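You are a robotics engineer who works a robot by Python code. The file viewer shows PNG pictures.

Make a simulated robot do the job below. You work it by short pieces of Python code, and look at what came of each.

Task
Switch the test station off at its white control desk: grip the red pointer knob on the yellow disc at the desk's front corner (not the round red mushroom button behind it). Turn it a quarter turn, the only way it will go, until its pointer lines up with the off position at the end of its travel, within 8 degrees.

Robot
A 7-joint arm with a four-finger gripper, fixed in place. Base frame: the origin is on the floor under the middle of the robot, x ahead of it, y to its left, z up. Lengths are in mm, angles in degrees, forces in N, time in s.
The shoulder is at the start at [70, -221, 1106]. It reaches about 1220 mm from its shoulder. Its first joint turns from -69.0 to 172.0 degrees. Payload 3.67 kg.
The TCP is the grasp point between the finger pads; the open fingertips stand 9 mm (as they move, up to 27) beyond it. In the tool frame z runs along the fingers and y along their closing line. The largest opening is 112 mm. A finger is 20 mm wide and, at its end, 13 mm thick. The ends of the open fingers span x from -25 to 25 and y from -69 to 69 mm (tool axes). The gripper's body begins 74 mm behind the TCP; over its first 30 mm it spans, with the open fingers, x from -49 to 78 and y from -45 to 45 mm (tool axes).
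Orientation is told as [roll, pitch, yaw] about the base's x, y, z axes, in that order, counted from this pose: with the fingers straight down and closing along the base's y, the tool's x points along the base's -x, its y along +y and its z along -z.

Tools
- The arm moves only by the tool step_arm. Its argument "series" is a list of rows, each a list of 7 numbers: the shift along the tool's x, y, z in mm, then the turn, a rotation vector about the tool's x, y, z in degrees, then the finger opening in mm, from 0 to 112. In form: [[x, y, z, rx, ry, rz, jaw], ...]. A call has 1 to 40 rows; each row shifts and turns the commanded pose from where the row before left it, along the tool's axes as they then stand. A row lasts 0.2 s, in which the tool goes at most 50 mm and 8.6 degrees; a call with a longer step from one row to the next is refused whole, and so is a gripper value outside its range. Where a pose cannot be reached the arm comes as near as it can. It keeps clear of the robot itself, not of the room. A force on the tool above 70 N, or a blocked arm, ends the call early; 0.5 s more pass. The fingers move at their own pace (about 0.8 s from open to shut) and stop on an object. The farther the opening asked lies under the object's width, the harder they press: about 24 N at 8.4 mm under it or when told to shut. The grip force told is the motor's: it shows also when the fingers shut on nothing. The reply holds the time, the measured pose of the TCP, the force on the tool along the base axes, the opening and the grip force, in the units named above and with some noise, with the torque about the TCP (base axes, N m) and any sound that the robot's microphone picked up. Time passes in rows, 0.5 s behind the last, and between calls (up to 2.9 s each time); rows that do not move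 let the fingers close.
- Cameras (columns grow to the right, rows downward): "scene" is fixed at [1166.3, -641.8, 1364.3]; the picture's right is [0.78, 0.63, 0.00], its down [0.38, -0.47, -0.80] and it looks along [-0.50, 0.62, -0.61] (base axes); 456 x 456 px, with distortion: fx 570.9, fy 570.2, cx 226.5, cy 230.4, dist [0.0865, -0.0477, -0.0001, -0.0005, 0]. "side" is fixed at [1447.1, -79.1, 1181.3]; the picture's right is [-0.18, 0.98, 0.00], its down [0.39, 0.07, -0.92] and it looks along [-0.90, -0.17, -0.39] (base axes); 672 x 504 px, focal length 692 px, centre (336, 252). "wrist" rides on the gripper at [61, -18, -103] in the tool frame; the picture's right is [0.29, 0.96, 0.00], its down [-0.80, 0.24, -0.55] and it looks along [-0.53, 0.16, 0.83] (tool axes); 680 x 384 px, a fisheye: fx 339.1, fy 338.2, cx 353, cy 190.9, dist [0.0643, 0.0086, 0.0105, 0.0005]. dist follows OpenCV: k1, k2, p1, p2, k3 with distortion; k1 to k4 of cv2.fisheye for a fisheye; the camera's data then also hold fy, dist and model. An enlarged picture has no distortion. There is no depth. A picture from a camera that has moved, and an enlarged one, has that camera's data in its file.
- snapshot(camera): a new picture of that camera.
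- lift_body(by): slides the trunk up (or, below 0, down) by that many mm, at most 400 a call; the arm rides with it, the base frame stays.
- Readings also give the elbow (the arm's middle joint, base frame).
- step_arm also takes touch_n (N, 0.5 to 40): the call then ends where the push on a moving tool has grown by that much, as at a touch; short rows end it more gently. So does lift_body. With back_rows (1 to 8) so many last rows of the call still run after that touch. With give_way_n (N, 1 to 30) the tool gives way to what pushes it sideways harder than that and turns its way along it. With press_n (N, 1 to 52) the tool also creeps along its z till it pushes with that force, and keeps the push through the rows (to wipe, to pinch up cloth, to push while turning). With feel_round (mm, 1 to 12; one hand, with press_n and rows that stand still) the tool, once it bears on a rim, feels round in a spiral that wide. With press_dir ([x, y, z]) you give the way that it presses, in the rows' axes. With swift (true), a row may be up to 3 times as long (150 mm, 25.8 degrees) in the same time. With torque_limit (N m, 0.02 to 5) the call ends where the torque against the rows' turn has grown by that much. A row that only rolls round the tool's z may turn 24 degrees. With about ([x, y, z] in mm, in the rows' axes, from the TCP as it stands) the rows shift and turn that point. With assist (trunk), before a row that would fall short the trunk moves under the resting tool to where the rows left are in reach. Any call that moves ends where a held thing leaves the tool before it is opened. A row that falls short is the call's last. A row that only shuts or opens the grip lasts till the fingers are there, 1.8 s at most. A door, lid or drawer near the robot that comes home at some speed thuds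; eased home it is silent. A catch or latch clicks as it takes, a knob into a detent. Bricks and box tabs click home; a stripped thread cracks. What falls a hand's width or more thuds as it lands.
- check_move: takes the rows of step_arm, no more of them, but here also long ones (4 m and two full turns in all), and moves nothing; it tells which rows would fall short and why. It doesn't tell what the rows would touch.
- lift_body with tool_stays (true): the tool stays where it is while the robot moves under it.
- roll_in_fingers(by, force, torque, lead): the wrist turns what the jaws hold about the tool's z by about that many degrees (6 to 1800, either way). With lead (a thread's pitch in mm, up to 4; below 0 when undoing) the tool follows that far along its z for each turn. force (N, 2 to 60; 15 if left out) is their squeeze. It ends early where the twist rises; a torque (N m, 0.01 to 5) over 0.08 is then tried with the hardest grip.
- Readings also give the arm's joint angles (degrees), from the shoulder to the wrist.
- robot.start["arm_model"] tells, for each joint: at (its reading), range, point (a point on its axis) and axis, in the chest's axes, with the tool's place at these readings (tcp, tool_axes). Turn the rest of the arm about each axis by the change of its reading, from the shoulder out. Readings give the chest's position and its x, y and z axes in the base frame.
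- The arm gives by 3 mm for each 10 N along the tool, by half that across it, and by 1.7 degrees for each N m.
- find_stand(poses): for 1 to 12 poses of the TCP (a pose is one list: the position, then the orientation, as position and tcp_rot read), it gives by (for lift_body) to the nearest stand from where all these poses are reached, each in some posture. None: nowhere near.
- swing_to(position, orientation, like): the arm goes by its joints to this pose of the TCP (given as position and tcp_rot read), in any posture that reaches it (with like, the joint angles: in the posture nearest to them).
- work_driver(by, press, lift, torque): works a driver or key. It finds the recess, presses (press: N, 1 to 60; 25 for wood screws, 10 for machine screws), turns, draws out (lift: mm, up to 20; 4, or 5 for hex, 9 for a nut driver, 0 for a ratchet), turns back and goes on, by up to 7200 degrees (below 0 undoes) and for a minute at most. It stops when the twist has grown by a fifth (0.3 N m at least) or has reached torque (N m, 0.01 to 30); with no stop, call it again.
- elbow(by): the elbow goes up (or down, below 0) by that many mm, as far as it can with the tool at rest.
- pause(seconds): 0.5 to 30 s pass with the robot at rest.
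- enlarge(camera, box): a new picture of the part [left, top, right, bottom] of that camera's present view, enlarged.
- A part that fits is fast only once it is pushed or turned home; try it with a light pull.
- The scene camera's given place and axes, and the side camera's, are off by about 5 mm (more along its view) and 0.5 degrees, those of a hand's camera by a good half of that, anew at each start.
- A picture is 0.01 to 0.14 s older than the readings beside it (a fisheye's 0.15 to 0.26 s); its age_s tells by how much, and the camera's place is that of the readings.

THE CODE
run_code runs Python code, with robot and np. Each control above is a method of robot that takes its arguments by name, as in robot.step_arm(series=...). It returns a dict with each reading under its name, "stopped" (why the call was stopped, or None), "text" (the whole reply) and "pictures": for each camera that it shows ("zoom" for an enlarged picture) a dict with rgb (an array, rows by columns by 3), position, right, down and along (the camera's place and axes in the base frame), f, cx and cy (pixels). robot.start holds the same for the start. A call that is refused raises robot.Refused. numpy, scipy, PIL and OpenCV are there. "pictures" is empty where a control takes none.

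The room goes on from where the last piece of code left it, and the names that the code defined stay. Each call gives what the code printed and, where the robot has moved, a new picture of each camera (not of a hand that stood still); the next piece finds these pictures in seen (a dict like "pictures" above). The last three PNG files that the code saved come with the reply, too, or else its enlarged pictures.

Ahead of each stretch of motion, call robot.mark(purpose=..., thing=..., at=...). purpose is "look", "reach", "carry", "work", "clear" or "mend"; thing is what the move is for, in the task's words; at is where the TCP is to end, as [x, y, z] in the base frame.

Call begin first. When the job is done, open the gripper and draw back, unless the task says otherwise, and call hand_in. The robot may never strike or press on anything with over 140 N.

Request:
begin()

```text
The code runs in /workdir/runs/start0.
clock: 0.0
position: [657.9, -323.2, 1072.2]
tcp_rot: [0.0, 0.0, -0.1]
ft_force: [-0.3, 0.6, 0.4]
torque: [0.01, 0.01, 0.0]
opening: 112.2
grip_force: 0.0
joint angles: [161.2, 10.2, -4.1, 111.4, -10.9, -49.5, 0.0]
elbow: [270.0, -315.3, 1578.8]
trunk travel left (down, up): [-554.0, 286.0]
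chest position: [0.4, -1.0, 1106.1]
chest axes: [[1.0, -0.0002, -0.0001], [0.0002, 1.0, 0.0004], [0.0001, -0.0004, 1.0]]
at 0 s; pictures: scene, wrist, side
```

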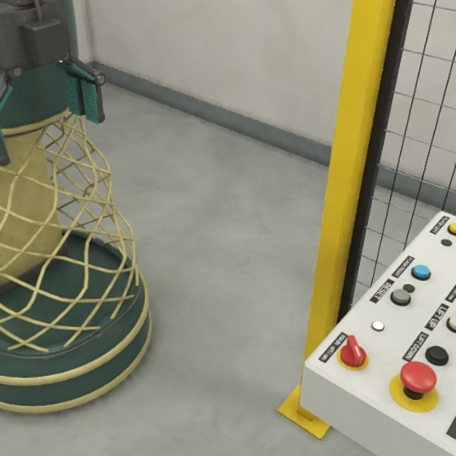

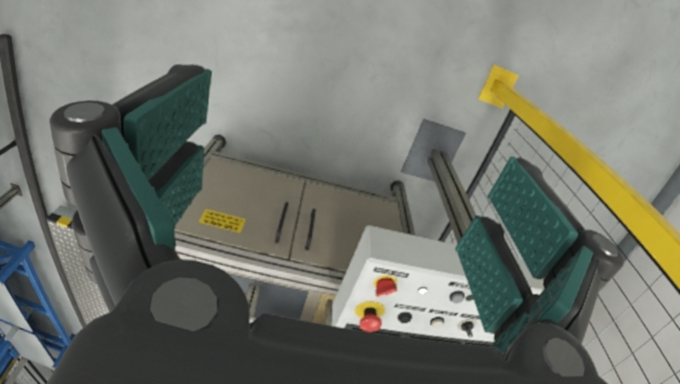

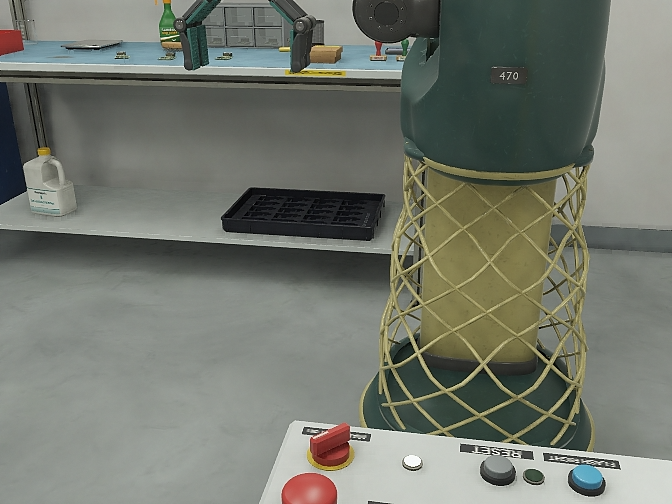

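```python
from PIL import Image
import json
print({k:(v if k not in('pictures','text') else None) for k,v in robot.start.items()})
Z={}
for n,c,b in [('a','scene',[310,310,400,400]),('b','side',[280,405,390,490]),('c','wrist',[355,255,425,315])]:
    r=robot.enlarge(camera=c,box=b)
    p=r['pictures']['zoom'];Z[n]=p
    print({k:v for k,v in p.items() if k!='rgb'},p['rgb'].shape)
    Image.fromarray(p['rgb']).save(n+'.png')
```

```text
{'stopped': None, 'text': None, 'clock': 0.0, 'position': [657.9, -323.2, 1072.2], 'tcp_rot': [0.0, 0.0, -0.1], 'ft_force': [-0.3, 0.6, 0.4], 'torque': [0.01, 0.01, 0.0], 'opening': 112.2, 'grip_force': 0.0, 'joint angles': [161.2, 10.2, -4.1, 111.4, -10.9, -49.5, 0.0], 'elbow': [270.0, -315.3, 1578.8], 'trunk travel left (down, up)': [-554.0, 286.0], 'chest position': [0.4, -1.0, 1106.1], 'chest axes': [[1.0, -0.0002, -0.0001], [0.0002, 1.0, 0.0004], [0.0001, -0.0004, 1.0]], 'pictures': None, 'arm_model': {'at': [161.24, 10.17, -4.07, 111.39, -10.93, -49.48, -0.04], 'range': [[-66.0, 170.0], [-23.0, 147.0], [-147.0, 147.0], [2.0, 144.0], [-164.0, 164.0], [-115.0, 115.0], [-172.0, 172.0]], 'point': [[69.8, -135.8, 0.1], [69.8, -221.1, 0.2], [119.2, -248.6, 145.6], [268.7, -315.2, 472.7], [408.8, -322.3, 400.3], [657.0, -322.6, 188.3], [657.0, -322.7, 133.3]], 'axis': [[0.0, -1.0, 0.0004], [0.9469, -0.0001, -0.3214], [0.3164, -0.1761, 0.9321], [0.1239, 0.9819, 0.1435], [0.7603, -0.001, -0.6495], [-0.0007, -1.0, 0.0007], [0.0003, -0.0007, -1.0]], 'slides': [False, False, False, False, False, False, False], 'tcp': [657.1, -322.8, -33.2], 'tool_axes': [[-1.0, 0.0, -0.0003], [0.0, 1.0, -0.0007], [0.0003, -0.0007, -1.0]]}}
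{'position': array([1166.3, -641.8, 1364.3]), 'right': array([0.7763, 0.6303, 0.    ]), 'down': array([ 0.3816, -0.47  , -0.7959]), 'along': array([-0.5017,  0.6179, -0.6054]), 'f': 2914.2, 'cx': -422.6, 'cy': -403.6, 'age_s': 0.109} (456, 456, 3)
{'position': array([1447.1,  -79.1, 1181.3]), 'right': array([-0.1827,  0.9832,  0.    ]), 'down': array([ 0.3878,  0.0721, -0.9189]), 'along': array([-0.9035, -0.1679, -0.3944]), 'f': 4105.3, 'cx': 341.9, 'cy': -907.2, 'age_s': 0.072} (504, 672, 3)
{'position': array([ 597.2, -340.9, 1175.6]), 'right': array([-2.887e-01,  9.575e-01,  3.000e-04]), 'down': array([0.7975, 0.2403, 0.5535]), 'along': array([ 0.5299,  0.16  , -0.8328]), 'f': 2536.7, 'cx': 49.7, 'cy': -391.7, 'age_s': 0.185} (680, 680, 3)
at 0 s; pictures: a.png, b.png, c.png
```

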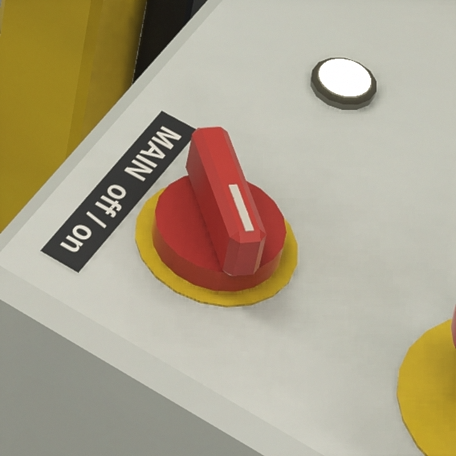

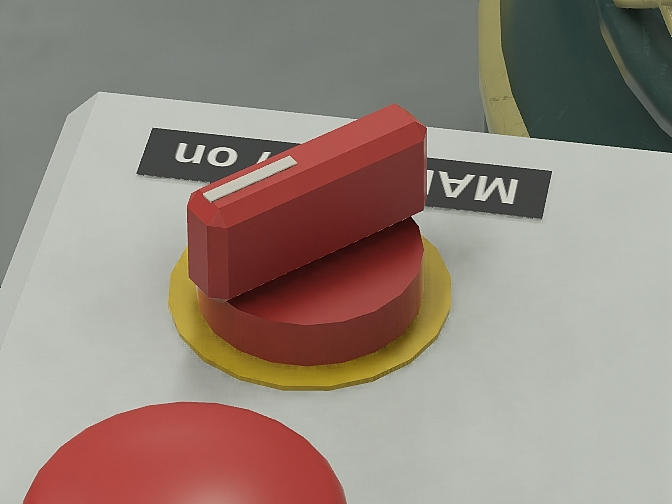

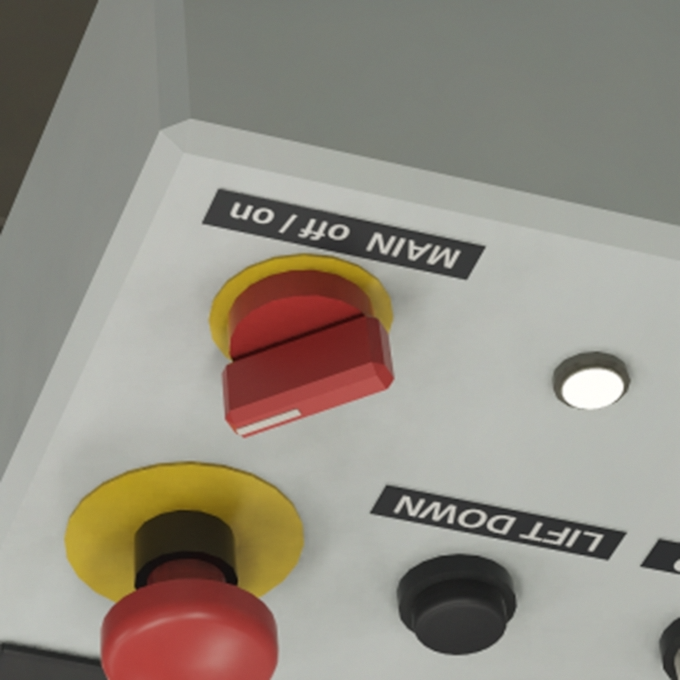

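```python
def ray(p,uv):
    d=np.array(p['along'])+np.array(p['right'])*(uv[0]-p['cx'])/p['f']+np.array(p['down'])*(uv[1]-p['cy'])/p['f']
    return np.array(p['position'],float),d/np.linalg.norm(d)
def tri(obs):
    A=np.zeros((3,3));b=np.zeros(3);rs=[]
    for p,uv in obs:
        o,d=ray(p,uv);M=np.eye(3)-np.outer(d,d);A+=M;b+=M@o;rs.append((o,M))
    x=np.linalg.solve(A,b)
    return x,[round(float(np.linalg.norm(M@(x-o))),1) for o,M in rs]
def proj(p,x):
    v=np.array(x)-p['position'];z=v@p['along']
    return np.array([p['cx']+p['f']*(v@p['right'])/z,p['cy']+p['f']*(v@p['down'])/z])
np.set_printoptions(precision=2,suppress=True)
F={'Mf':dict(a=(162,111),b=(551,171),c=(486,246)),
'Mr':dict(b=(543,218),c=(468,279)),
'of':dict(a=(41,250),b=(153,128),c=(220,189)),
'or':dict(a=(79,272),b=(137,174),c=(203,223)),
'si':dict(a=(233,185),b=(294,160),c=(299,412)),
'so':dict(a=(249,230),b=(207,198),c=(238,432)),
'lamp':dict(a=(344,77),c=(591,388))}
for k,v in F.items():
    print(k,*tri([(Z[n],uv) for n,uv in v.items()]))
for n,c,b in [('d','scene',[290,200,456,456]),('e','side',[250,380,672,504]),('f','wrist',[325,215,505,345])]:
    r=robot.enlarge(camera=c,box=b)
    p=r['pictures']['zoom'];Z[n]=p
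    Image.fromarray(p['rgb']).save(n+'.png')
```

```text
Mf [ 958.91 -138.44  801.71] [4.8, 2.5, 5.1]
Mr [ 973.8  -135.85  802.8 ] [2.0, 2.0]
of [ 959.31 -197.72  801.55] [4.9, 2.6, 5.1]
or [ 970.09 -197.68  801.4 ] [4.9, 2.6, 5.0]
si [ 993.21 -169.82  825.41] [4.7, 2.5, 5.0]
so [1003.09 -179.84  825.27] [4.7, 2.5, 5.0]
lamp [ 989.03 -102.96  808.27] [4.2, 4.2]
at 0 s; pictures: d.png, e.png, f.png
```

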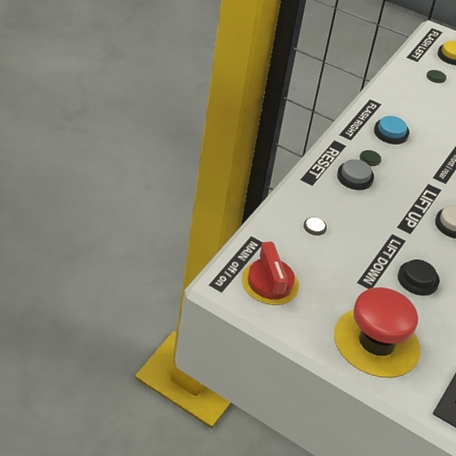

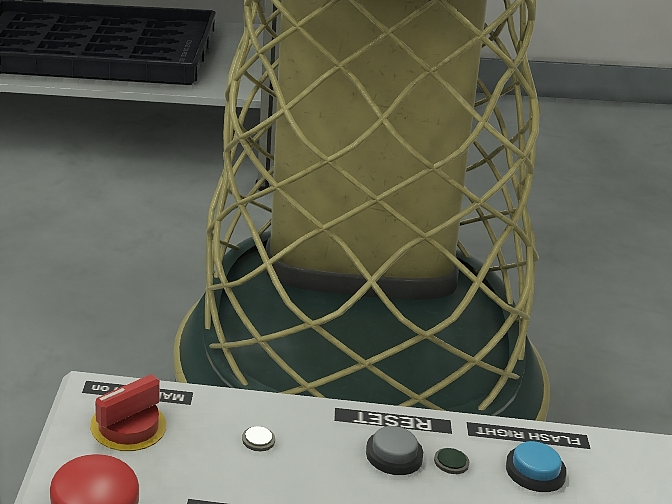

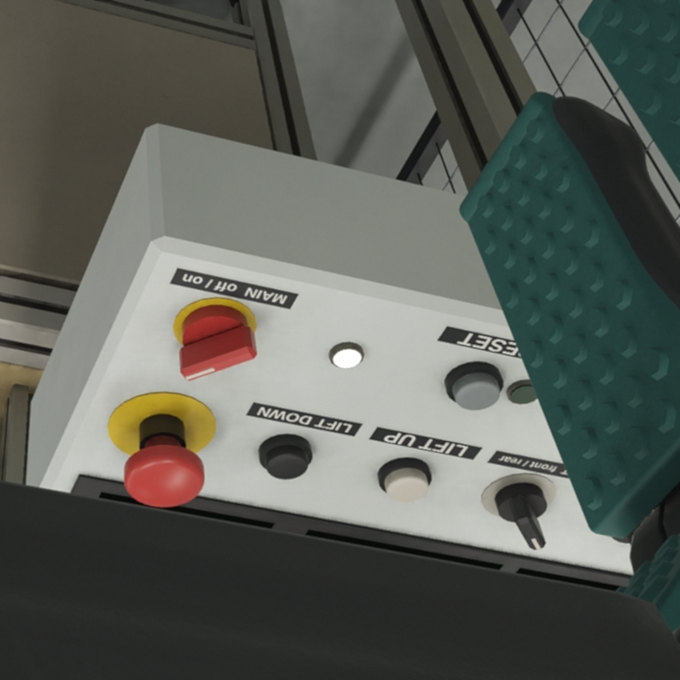

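```python
G={'mush':dict(d=(386,311),e=(95,487),f=(164,478)),
'blue':dict(d=(392,126),e=(537,459)),
'grey':dict(d=(356,170),e=(395,444),f=(475,391)),
'lamp':dict(d=(315,224),e=(259,435),f=(348,357)),
'black':dict(d=(420,272),f=(286,464)),
'LDf':dict(d=(359,281),f=(253,403)),
'LDMf':dict(d=(393,235),f=(362,423)),
'Rf':dict(d=(301,178),e=(335,408),f=(444,327)),
}
for k,v in G.items():
    print(k,*tri([(Z[n],uv) for n,uv in v.items()]))
def onz(p,uv,z):
    o,d=ray(p,uv);return o+d*(z-o[2])/d[2]
import cv2
from scipy.optimize import least_squares
def disc(p,z,box):
    im=p['rgb'].astype(int);R,Gc,B=im[...,0],im[...,1],im[...,2]
    m=((R-B>70)&(Gc-B>55)).astype(np.uint8)
    mm=np.zeros_like(m);mm[box[1]:box[3],box[0]:box[2]]=m[box[1]:box[3],box[0]:box[2]]
    pts=np.argwhere(mm)[:,::-1].astype(np.int32)
    h=cv2.convexHull(pts)[:,0]
    P=np.array([onz(p,uv,z)[:2] for uv in h])
    s=least_squares(lambda q:np.linalg.norm(P-q[:2],axis=1)-q[2],[*P.mean(0),20],loss='cauchy',f_scale=0.3)
    return s.x
for n,b in [('a',(130,170,310,320)),('b',(150,200,470,400)),('c',(190,240,410,380))]:
    print(n,disc(Z[n],802.5,b), onz(Z[n],F['si'][n],825.4), onz(Z[n],F['so'][n],825.4))
for uv in [(195,128),(222,127),(262,233),(232,236)]: print(onz(Z['a'],uv,825.4))
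for uv in [(228,299),(424,210)]:
    for z in (808,810,812): print(uv,onz(Z['b'],uv,z))
for uv in [(228,228),(426,142)]:
    for z in (822,823,824): print(uv,onz(Z['b'],uv,z))
print(robot.find_stand(poses=[[990,-167,840,0,0,-45],[990,-167,840,0,0,45],[990,-167,920,0,0,-45],[990,-167,940,0,0,45]])['text'])
```

```text
mush [1070.58 -167.67  831.27] [4.2, 2.5, 4.3]
blue [985.14  36.89 802.79] [0.3, 0.3]
grey [990.31 -33.19 809.14] [4.7, 2.5, 4.5]
lamp [ 990.4  -100.26  804.32] [4.7, 2.3, 5.0]
black [1068.4  -102.67  812.89] [4.2, 4.2]
LDf [1037.35 -131.21  805.47] [3.5, 3.5]
LDMf [1037.11  -72.66  804.01] [4.3, 4.3]
Rf [959.32 -62.89 802.88] [4.4, 2.7, 4.1]
a [ 988.58 -173.19   19.85] [ 990.47 -174.21  825.4 ] [1000.27 -184.22  825.4 ]
b [ 996.32 -167.49   19.79] [ 997.19 -169.37  825.4 ] [1007.29 -179.36  825.4 ]
c [ 995.77 -163.96   19.82] [ 998.96 -164.98  825.4 ] [1008.74 -175.14  825.4 ]
[ 974.19 -163.82  825.4 ]
[ 979.19 -159.33  825.4 ]
[1003.11 -183.09  825.4 ]
[ 998.03 -188.39  825.4 ]
(228, 299) [1006.32 -176.86  808.  ]
(228, 299) [1008.68 -176.34  810.  ]
(228, 299) [1011.04 -175.81  812.  ]
(424, 210) [ 982.77 -153.6   808.  ]
(424, 210) [ 985.26 -153.2   810.  ]
(424, 210) [ 987.75 -152.8   812.  ]
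(228, 228) [1008.74 -176.19  822.  ]
(228, 228) [1009.96 -175.92  823.  ]
(228, 228) [1011.18 -175.65  824.  ]
(426, 142) [ 985.66 -152.95  822.  ]
(426, 142) [ 986.94 -152.74  823.  ]
(426, 142) [ 988.22 -152.54  824.  ]
by: 0.0
at 0 s; pictures: scene, wrist, side
```

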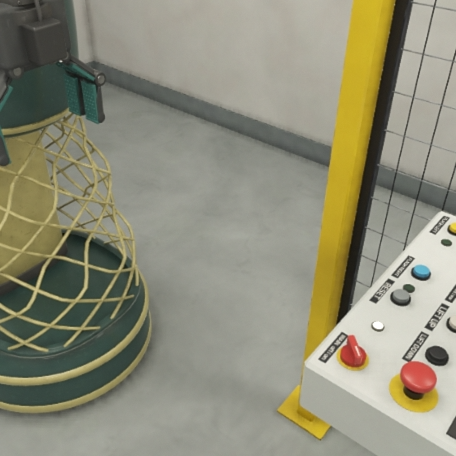

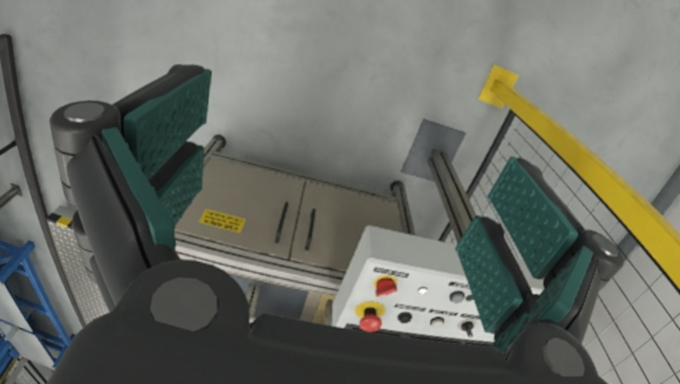

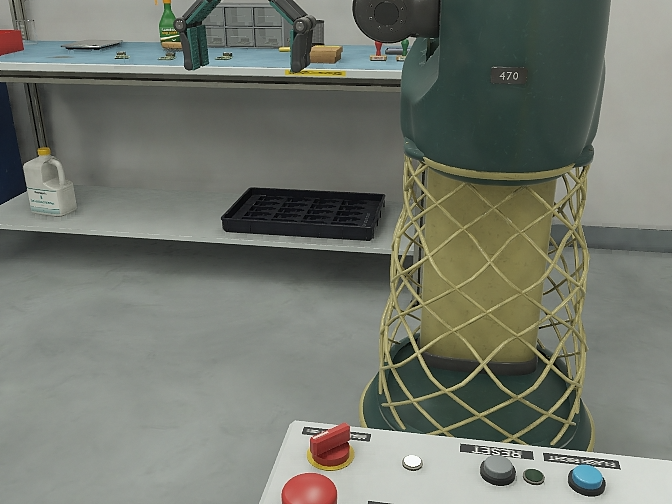

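```python
from scipy.spatial.transform import Rotation as Rot
R0=np.diag([-1.,1,-1])
def Rof(rpy): return Rot.from_euler('xyz',rpy,degrees=True).as_matrix()@R0
def rows_from(p,R,wps):
    rows=[]
    for q,Rq,j in wps:
        rows.append([*(R.T@(np.array(q)-p)),*Rot.from_matrix(R.T@Rq).as_rotvec(degrees=True),j]);p=np.array(q,float);R=Rq
    return [[float(v) for v in r] for r in rows]
ease=lambda t:t*t*(3-2*t)
p0=np.array(robot.start['position']);Rs=Rof(robot.start['tcp_rot'])
p1=np.array([993,-168,880.]);pc=np.array([950,-188,990.])
N=16;W=[]
for i in range(1,N+1):
    s=ease(i/N)
    W.append(((1-s)**2*p0+2*s*(1-s)*pc+s*s*p1,Rof([0,0,-45*s]),112+(40-112)*min(1,i/12)))
rows=rows_from(p0,Rs,W)
print(max(np.linalg.norm(r[:3]) for r in rows))
W2=W+[([993,-168,840],Rof([0,0,-45]),40)]+[([993,-168,840],Rof([0,0,a]),40) for a in (-15,15,50)]+[([993,-168,940],Rof([0,0,50]),40)]
print(robot.check_move(series=rows_from(p0,Rs,W2))['text'])
print(onz(seen['scene'],(305,412),0))
```

```text
44.34372860098551
every row is in reach
[731.58 240.22   0.  ]
at 0 s; pictures: scene, wrist, side
```

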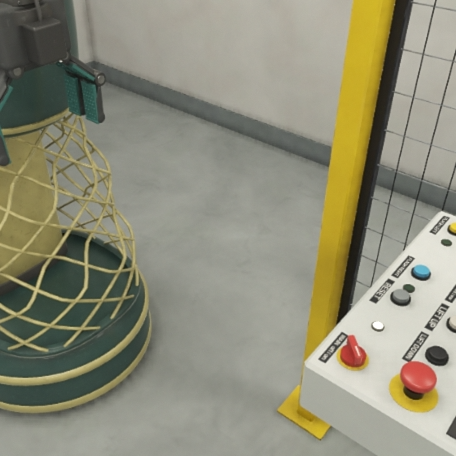

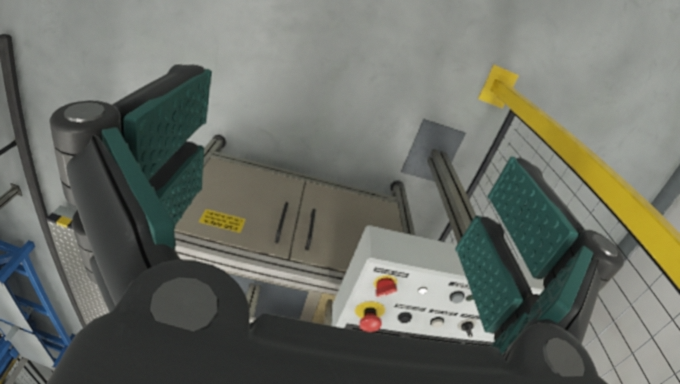

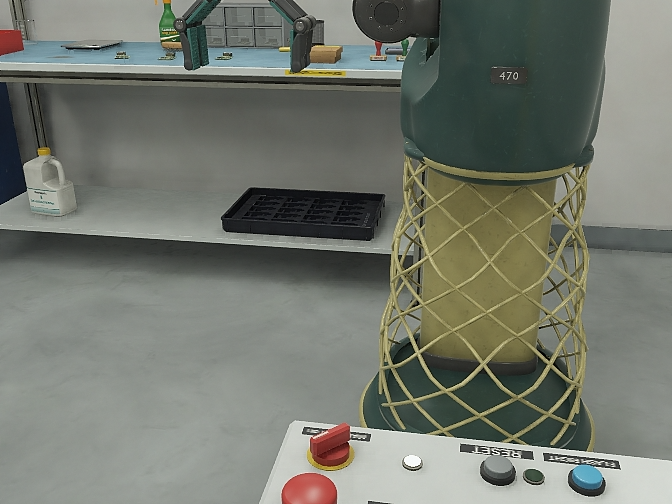

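```python
for r_ in rows: r_[6]=112+(r_[6]-112)*(112-32)/(112-40)
robot.mark(purpose='reach',thing='red pointer knob',at=p1.tolist())
r=robot.step_arm(series=rows);print(r['text'])
cp,cR=p1.copy(),Rof([0,0,-45])
```

```text
clock: 3.6
position: [991.5, -165.0, 879.1]
tcp_rot: [0.1, -0.1, -44.7]
ft_force: [0.5, 0.3, 1.3]
torque: [-0.03, -0.01, -0.02]
opening: 31.4
grip_force: 0.0
joint angles: [115.8, -6.3, -5.1, 54.7, 8.5, -61.3, 44.1]
elbow: [548.7, -168.2, 1301.1]
joints allow a turn about the tool's z of: [140.0, -240.0]
trunk travel left (down, up): [-554.0, 286.0]
chest position: [0.4, -0.6, 1106.1]
chest axes: [[1.0, 0.0, -0.0002], [0.0, 1.0, 0.0], [0.0002, 0.0, 1.0]]
at 4 s; pictures: scene, wrist, side
```

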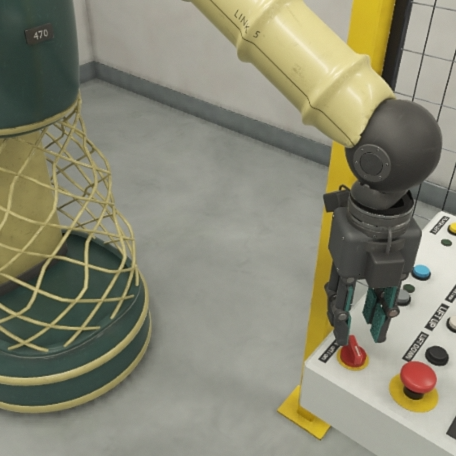

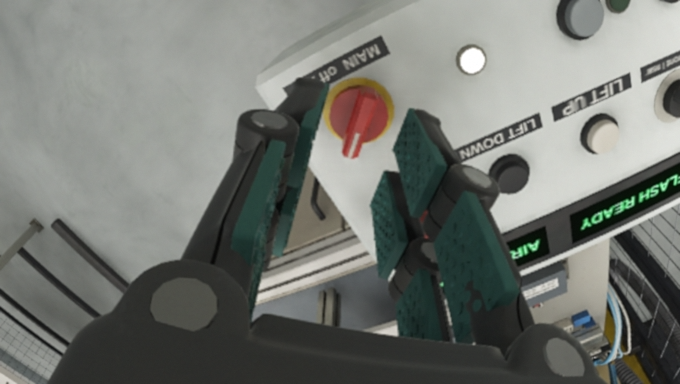

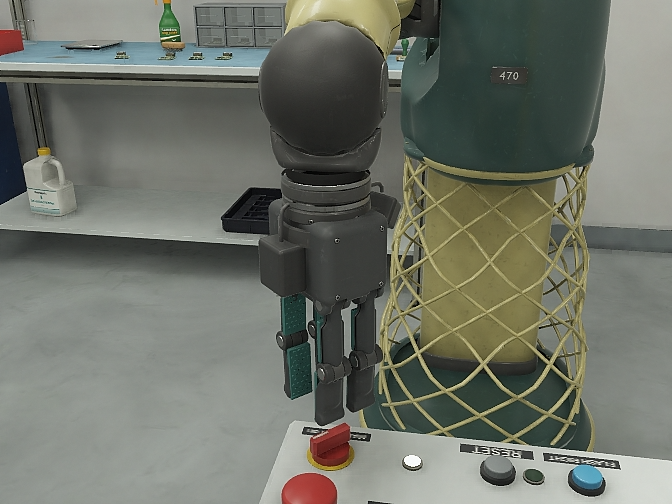

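```python
for n,c,b in [('g','scene',[315,290,405,380]),('h','side',[260,350,410,480]),('i','wrist',[285,50,445,210])]:
    r=robot.enlarge(camera=c,box=b)
    p=r['pictures']['zoom'];Z[n]=p
    print({k:v for k,v in p.items() if k!='rgb'},p['rgb'].shape)
    Image.fromarray(p['rgb']).resize((p['rgb'].shape[1]*2,p['rgb'].shape[0]*2),Image.LANCZOS).save(n+'.png')
print(r['text'])
```

```text
{'position': array([1166.3, -641.8, 1364.3]), 'right': array([0.78, 0.63, 0.  ]), 'down': array([ 0.38, -0.47, -0.8 ]), 'along': array([-0.5 ,  0.62, -0.61]), 'f': 2908.9, 'cx': -447.1, 'cy': -301.6, 'age_s': 0.105} (456, 456, 3)
{'position': array([1447.1,  -79.1, 1181.3]), 'right': array([-0.18,  0.98,  0.  ]), 'down': array([ 0.39,  0.07, -0.92]), 'along': array([-0.9 , -0.17, -0.39]), 'f': 2684.2, 'cx': 339.9, 'cy': -379.9, 'age_s': 0.068} (504, 672, 3)
{'position': array([ 934.7, -136.9,  983. ]), 'right': array([0.47, 0.88, 0.  ]), 'down': array([ 0.73, -0.39,  0.56]), 'along': array([ 0.49, -0.26, -0.83]), 'f': 1349.3, 'cx': 287.4, 'cy': 602.1, 'age_s': 0.181} (680, 680, 3)
3.98 times; it has an f, cx and cy of its own
at 4 s; pictures: g.png, h.png, i.png
```

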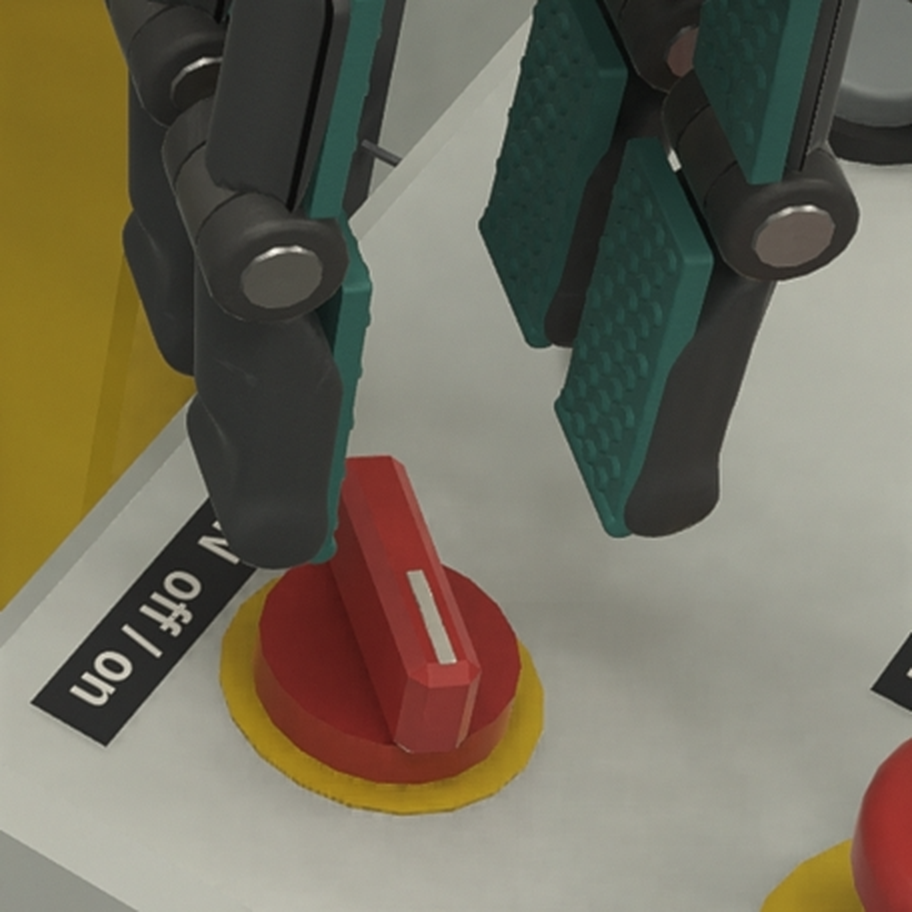

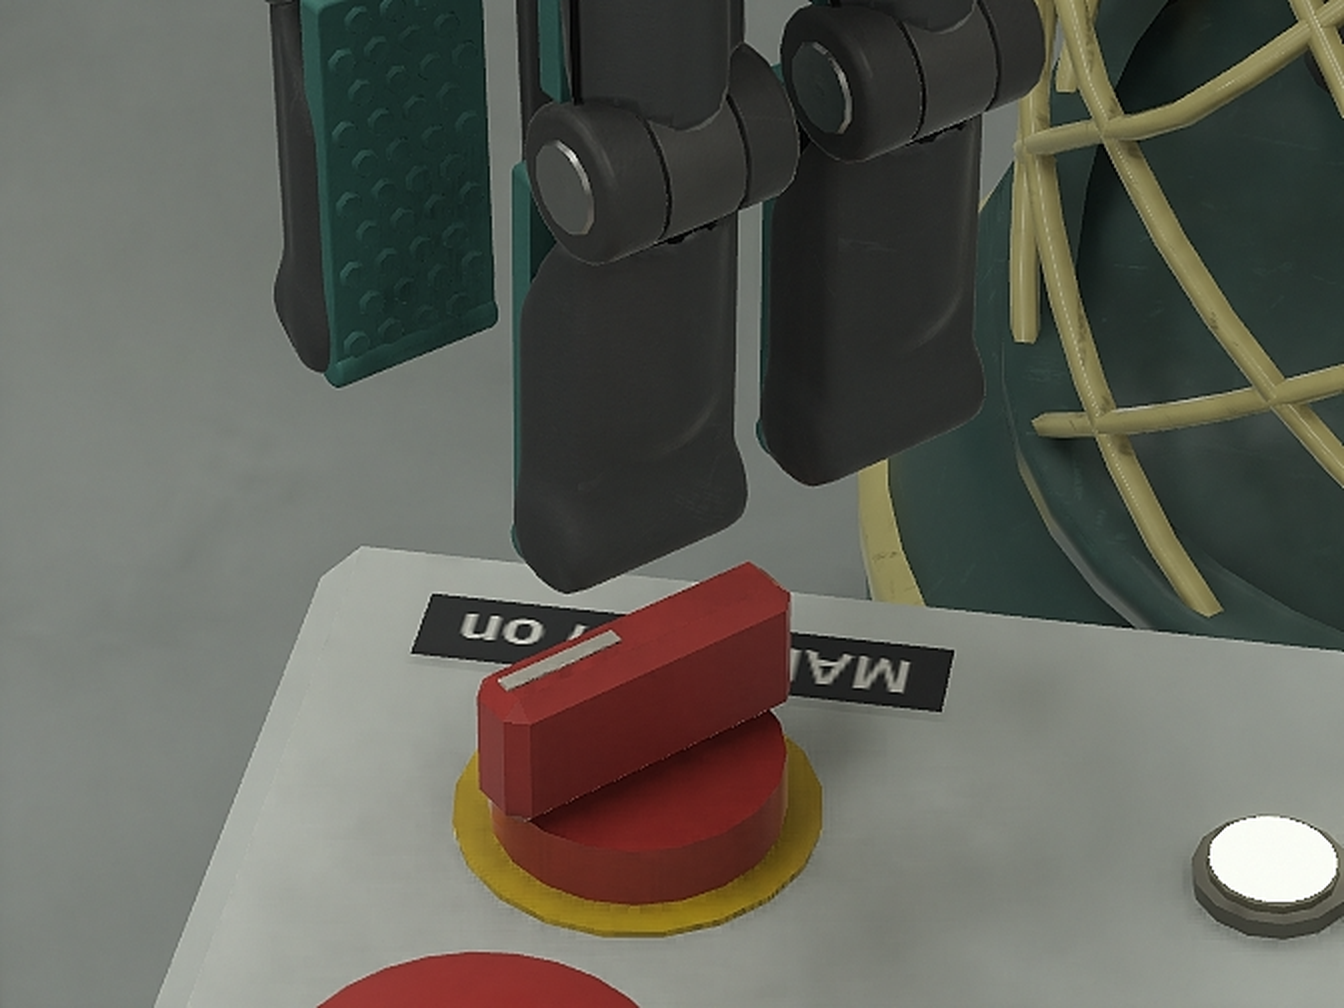

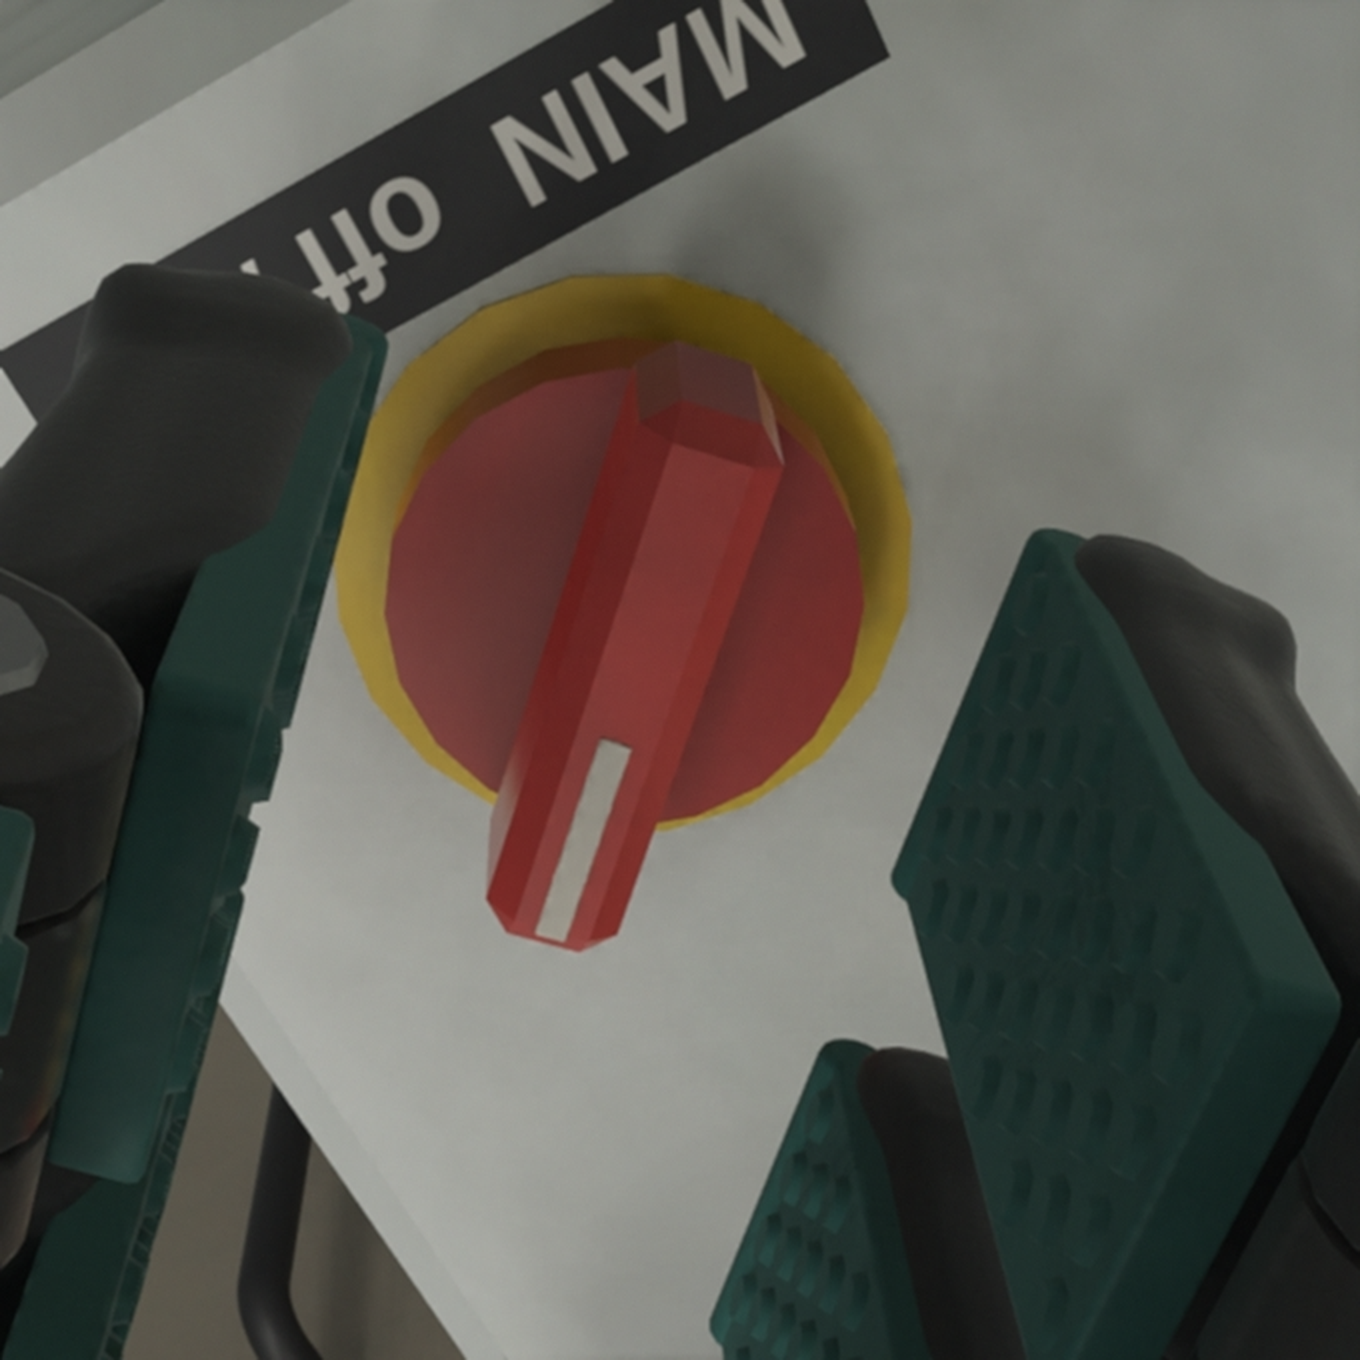

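```python
s=robot.snapshot(camera='wrist');print({k:v for k,v in s.items() if k!='pictures'}); print({k:v for k,v in s['pictures']['wrist'].items() if k!='rgb'})
def camR(p): return np.array([p['right'],p['down'],p['along']]).T
Rm=Rs.T@camR(Z['c']); tm=Rs.T@(Z['c']['position']-p0)
def toolpose(p):
    R=camR(p)@np.linalg.inv(Rm); return p['position']-R@tm,R
tp,tR=toolpose(Z['i']);print(tm,tp,Rot.from_matrix(tR@R0).as_euler('xyz',degrees=True))
grp=dict(a=0,d=0,g=0,b=1,e=1,h=1,c=2,f=2,i=2)
def cproj(n,x,E):
    p=Z[n];e=E[grp[n]]
    v=camR(p).T@(x-p['position'])-e[:3]
    v=Rot.from_rotvec(e[3:],degrees=True).apply(v)
    return np.array([p['cx']+p['f']*v[0]/v[2],p['cy']+p['f']*v[1]/v[2]]),v[2]/p['f']
FF={k:dict(v) for k,v in F.items() if k!='lamp'}
FF['Mr']['i']=(890/2,56/2);FF['of']['i']=(-2/2,352/2)
FF['si'].update(i=(616/2,744/2),g=(415/2,572/2),h=(617/2,635/2));FF['so'].update(i=(550/2,938/2),g=(448/2,662/2),h=(503/2,686/2))
for k in ('grey','lamp','LDf','LDMf','Rf','blue','black'):FF[k]=G[k]
fing=[('g',(556,405),(-5,1)),('g',(612,535),(-25,1)),('g',(480,228),(25,1)),('g',(533,346),(5,1)),('g',(332,558),(-25,-1)),
('h',(337,386),(-25,-1)),('h',(497,320),(-5,-1)),
('i',(1035,532),(25,1)),('i',(892,880),(5,1)),('i',(826,1043),(-5,1)),('i',(711,1325),(-25,1)),('i',(386,335),(25,-1))]
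keys=list(FF);X0=np.array([tri([(Z[n],uv) for n,uv in FF[k].items()])[0] for k in keys])
def res(q):
    E=q[:18].reshape(3,6);zt,hy,ins=q[18:21];X=q[21:].reshape(-1,3);o=[]
    for k,x in zip(keys,X):
        for n,uv in FF[k].items():
            u,sc=cproj(n,x,E);o+=list((u-uv)*sc/(1.2 if n in 'cf' else 0.7 if n in 'de' else 0.35))
    for n,uv,(fx,sy) in fing:
        fx=fx+np.sign(fx)*(ins if abs(fx)<10 else -ins)
        u,sc=cproj(n,tp+tR@np.array([fx,sy*hy,zt]),E);o+=list((u-np.array(uv)/2)*sc/0.6)
    o+=list(E[0]/[5,5,8,.5,.5,.5])+list(E[1]/[5,5,8,.5,.5,.5])+list(E[2]/[3,3,4,.3,.3,.3])+[(zt-25)/3,(hy-15.7)/1,(ins-.5)/1]
    return np.array(o)
sol=least_squares(res,np.r_[np.zeros(18),25,15.7,.5,X0.ravel()])
q=sol.x;E=q[:18].reshape(3,6);print(E,q[18:21],np.sqrt(np.mean(sol.fun**2)))
X=dict(zip(keys,q[21:].reshape(-1,3)))
for k in X:print(k,X[k])
def corr(p,g):
    e=E[g];R=camR(p);R2=R@Rot.from_rotvec(e[3:],degrees=True).as_matrix().T
    return dict(p,position=p['position']+R@e[:3],right=R2[:,0],down=R2[:,1],along=R2[:,2])
zd=X['Mr'][2]+1
for n,b in [('a',(130,170,310,320)),('b',(150,200,470,400)),('c',(190,240,410,380)),('i',(160,120,470,430))]:
    print(n,disc(corr(Z[n],grp[n]),zd,b))
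print('bar foot',tri([(corr(Z['g'],0),(466/2,738/2)),(corr(Z['h'],1),(531/2,819/2))]))
```

```text
{'stopped': None, 'text': 'taken', 'taken': ''}
{'position': array([ 934.7, -136.9,  983. ]), 'right': array([0.47, 0.88, 0.  ]), 'down': array([ 0.73, -0.39,  0.56]), 'along': array([ 0.49, -0.26, -0.83]), 'f': 339.1, 'cx': 353.0, 'cy': 190.9, 'fy': 338.2, 'dist': array([0.06, 0.01, 0.01, 0.  ]), 'model': 'fisheye', 'age_s': 0.181}
[  60.67  -17.81 -103.4 ] [ 990.68 -166.88  879.76] [  0.2  -0.1 -44.8]
[[ 3.59 -0.63  2.31 -0.07 -0.4   0.27]
 [ 0.42 -1.   -0.54 -0.05 -0.28 -0.1 ]
 [-0.33 -1.65 -0.38  0.09  0.03  0.03]] [24.6  16.3   0.05] 0.30697783441254173
Mf [ 962.04 -135.22  802.93]
Mr [ 972.77 -134.81  803.06]
of [ 962.06 -194.42  802.64]
or [ 972.95 -194.42  802.66]
si [ 996.2  -166.65  826.66]
so [1006.16 -176.71  826.63]
grey [993.62 -29.83 810.47]
lamp [993.68 -97.14 805.74]
LDf [1042.45 -126.05  804.04]
LDMf [1042.39  -67.12  802.11]
Rf [962.58 -59.26 804.17]
blue [993.27  37.72 810.72]
black [1073.63  -97.69  811.49]
a [ 994.49 -165.91   19.84]
b [ 995.59 -164.67   19.8 ]
c [ 993.32 -165.45   19.74]
i [ 994.25 -164.62   19.69]
bar foot (array([1009.05, -173.39,  812.2 ]), [0.1, 0.1])
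at 4 s; pictures: none, as the robot has not moved
```

```python
K=np.array([994.4,-165.0,841.0])
d=K-tp;N=6;W=[]
for i in range(1,N+1):
    s=ease(i/N);sx=ease(min(1,i/4))
    W.append((cp+d*[sx,sx,s],cR,32-8*min(1,i/2) if False else 32))
robot.mark(purpose='reach',thing='red pointer knob',at=K.tolist())
r=robot.step_arm(series=rows_from(cp,cR,W),touch_n=8);print(r['text'])
cp=cp+d
for n,c,b in [('j','scene',[315,310,395,390]),('k','side',[275,390,395,480]),('l','wrist',[280,80,440,240])]:
    p=robot.enlarge(camera=c,box=b)['pictures']['zoom'];Z[n]=p
    Image.fromarray(p['rgb']).save(n+'.png')
tp2,tR2=toolpose(Z['l']);print(tp2,Rot.from_matrix(tR2@R0).as_euler('xyz',degrees=True))
```

```text
clock: 5.6
position: [993.9, -166.3, 841.4]
tcp_rot: [0.1, 0.0, -44.7]
ft_force: [0.4, 0.4, -0.2]
torque: [-0.01, 0.01, 0.01]
opening: 31.4
grip_force: 0.1
joint angles: [112.8, -6.2, -5.2, 53.3, 8.5, -59.7, 44.2]
elbow: [560.6, -166.8, 1274.5]
joints allow a turn about the tool's z of: [140.0, -240.0]
trunk travel left (down, up): [-554.0, 286.0]
chest position: [0.5, -0.8, 1106.1]
chest axes: [[1.0, 0.0, -0.0003], [0.0, 1.0, 0.0002], [0.0003, -0.0002, 1.0]]
[ 993.76 -166.78  840.34] [  0.17  -0.08 -44.9 ]
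at 6 s; pictures: scene, wrist, side, j.png, k.png, l.png
```

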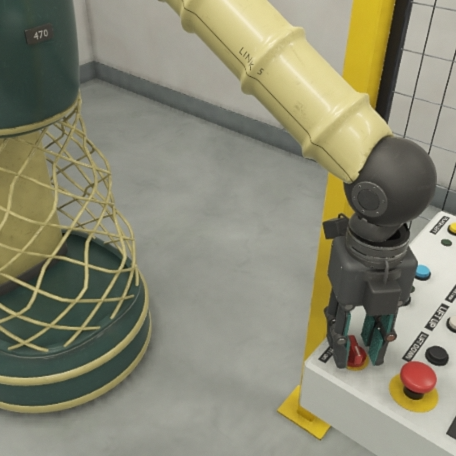

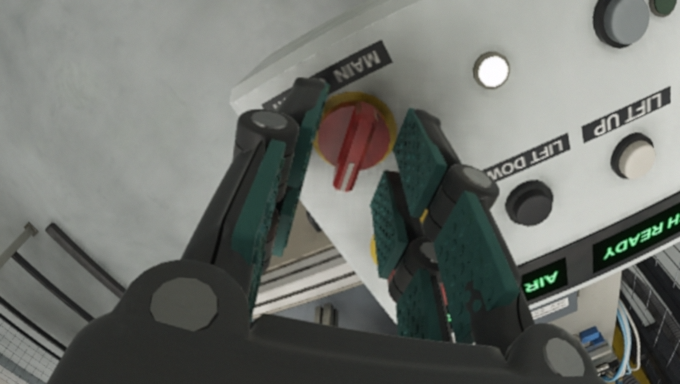

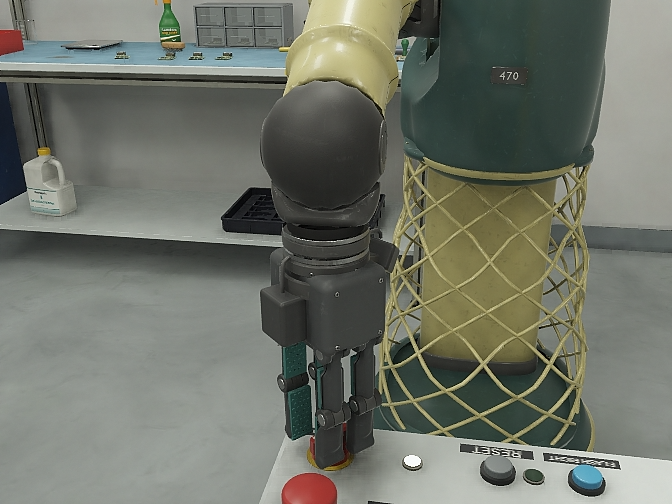

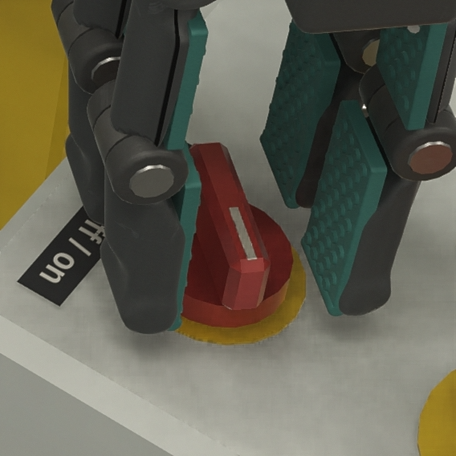

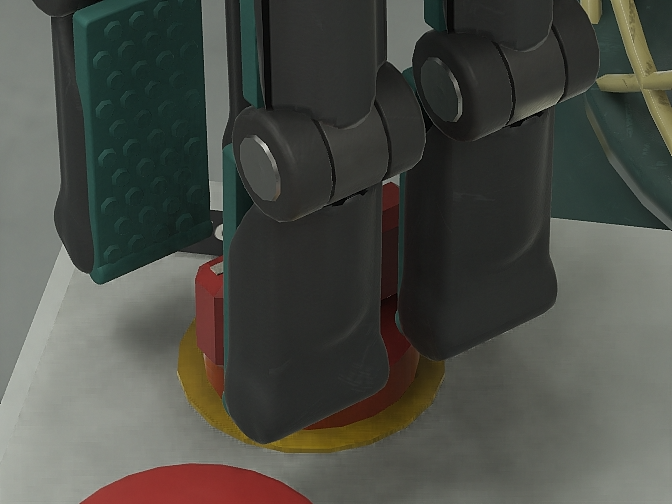

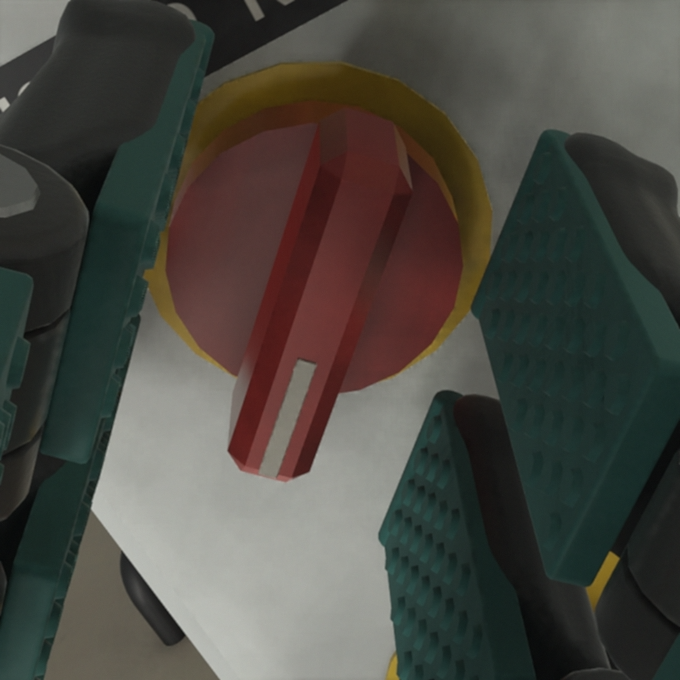

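```python
def res2(x):
    R=Rof([0.15,-0.05,x[3]]);o=[]
    for n,uv,(fx,sy) in [('j',(301,244),(-5,1)),('j',(333,315),(-25,1)),('j',(261,141),(25,1)),('j',(290,207),(5,1)),('k',(98,283),(-25,-1))]:
        u,sc=cproj(n,x[:3]+R@np.array([fx,sy*q[19],q[18]]),E);o+=list((u-uv)*sc)
    Rc=R@Rm;Z['t']=dict(Z['l'],position=x[:3]+R@tm,right=Rc[:,0],down=Rc[:,1],along=Rc[:,2])
    for k,uv in [('si',(307,361)),('so',(268,476))]:
        u,sc=cproj('t',X[k],E);o+=list((u-uv)*sc*2)
    return o
grp.update(j=0,k=1,l=2,t=2)
s2=least_squares(res2,[*K,-45]);print(s2.x,s2.fun)
```

```text
[ 995.04 -166.35  842.54  -44.49] [ 0.73 -0.32  0.16  0.08  0.38 -0.41  0.04  0.07 -0.37  0.24  0.51  0.31
  0.03  0.09]
at 6 s; pictures: none, as the robot has not moved
```

```python
robot.mark(purpose='reach',thing='red pointer knob',at=K.tolist())
n_=cp+[0,1.2,-0.3]
r=robot.step_arm(series=rows_from(cp,cR,[(n_,cR,0)]*3));print(r['text']);cp=n_
for n,c,b in [('j','scene',[315,310,395,390]),('k','side',[275,390,395,480]),('l','wrist',[280,80,440,240])]:
    p=robot.enlarge(camera=c,box=b)['pictures']['zoom'];Z[n]=p
    Image.fromarray(p['rgb']).save(n+'.png')
```

```text
clock: 6.7
position: [995.6, -165.6, 840.9]
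tcp_rot: [0.0, 0.0, -44.7]
ft_force: [-1.3, -0.3, -0.6]
mean force: [-1.04, -0.72, 0.21]
torque: [-0.01, 0.02, -0.03]
opening: 9.3
grip_force: 23.4
joint angles: [112.7, -6.3, -5.2, 53.1, 8.5, -59.8, 44.3]
elbow: [561.0, -167.1, 1273.2]
joints allow a turn about the tool's z of: [140.0, -240.0]
trunk travel left (down, up): [-554.0, 286.0]
chest position: [0.5, -0.9, 1106.1]
chest axes: [[1.0, -0.0001, -0.0002], [0.0001, 1.0, 0.0003], [0.0002, -0.0003, 1.0]]
at 7 s; pictures: scene, wrist, side, j.png, k.png, l.png
```

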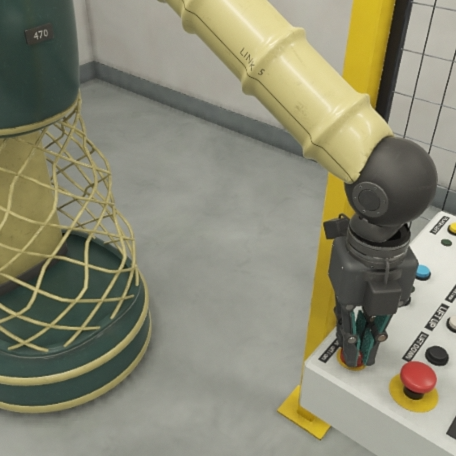

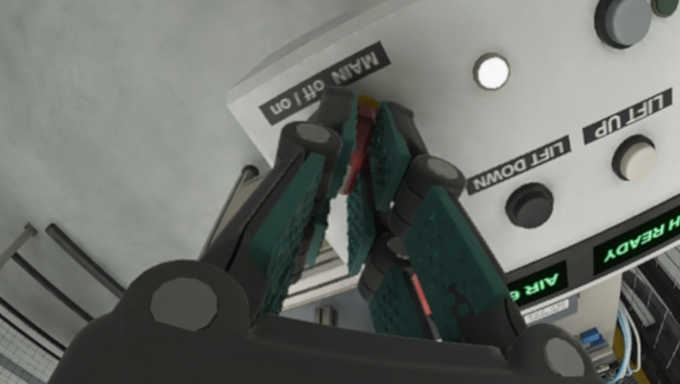

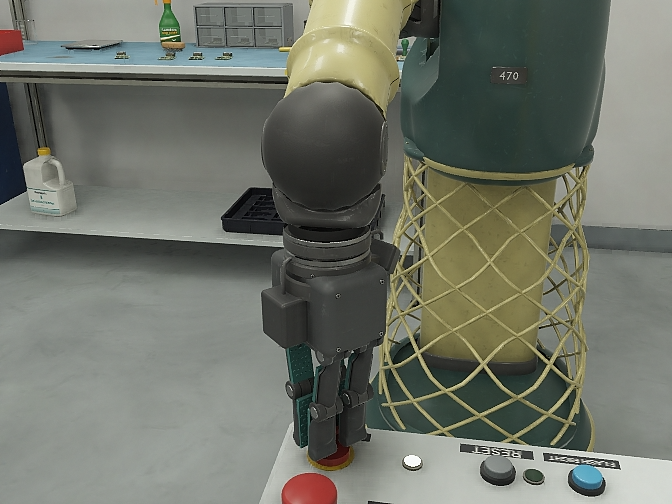

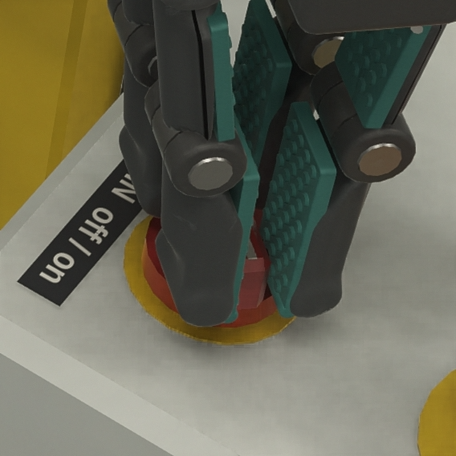

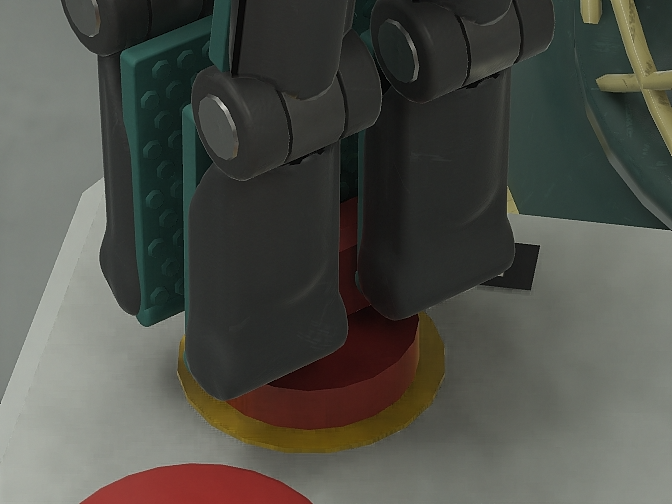

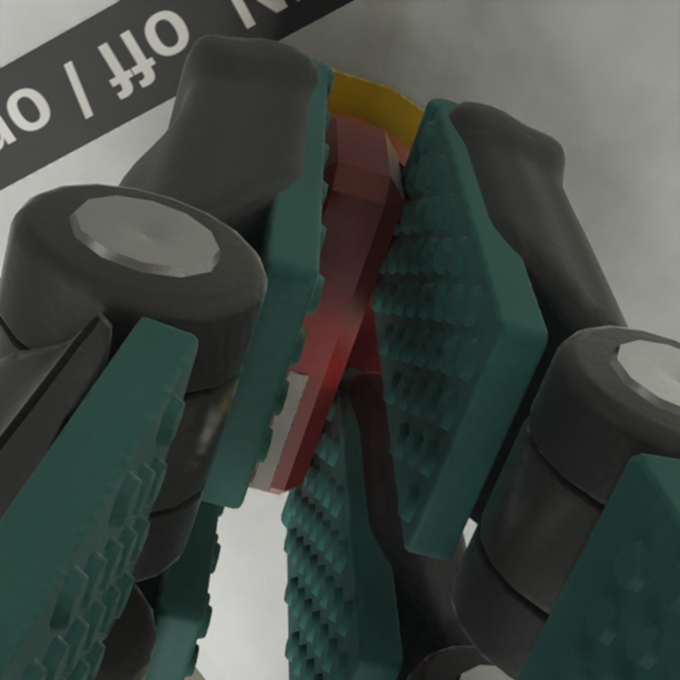

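```python
robot.mark(purpose='work',thing='red pointer knob',at=K.tolist())
st=[2,3,5,7,8,8,8,8,8,8,7,6,5,3,2,2,1.5];print(sum(st))
r=robot.step_arm(series=[[0,0,0,0,0,-a,0] for a in st],torque_limit=0.6);print(r['text'])
for n,c,b in [('j','scene',[315,310,395,390]),('k','side',[275,390,435,490]),('l','wrist',[280,80,440,240])]:
    p=robot.enlarge(camera=c,box=b)['pictures']['zoom'];Z[n]=p
    Image.fromarray(p['rgb']).save(n+'.png')
```

```text
91.5
clock: 10.8
position: [996.4, -164.9, 840.8]
tcp_rot: [0.1, 0.2, 45.1]
ft_force: [-3.5, 0.4, 1.1]
torque: [0.04, 0.0, -0.12]
opening: 9.3
grip_force: 23.5
joint angles: [112.1, 1.2, 11.0, 52.7, -12.5, -60.7, -35.7]
elbow: [563.9, -224.2, 1268.7]
joints allow a turn about the tool's z of: [230.0, -150.0]
trunk travel left (down, up): [-554.0, 286.0]
chest position: [0.4, -0.9, 1106.1]
chest axes: [[1.0, 0.0002, -0.0001], [-0.0002, 1.0, 0.0003], [0.0001, -0.0003, 1.0]]
heard: click
stopped in row 17: the torque grew by the amount asked; the commanded pose is now the measured one
at 11 s; pictures: scene, wrist, side, j.png, k.png, l.png
```

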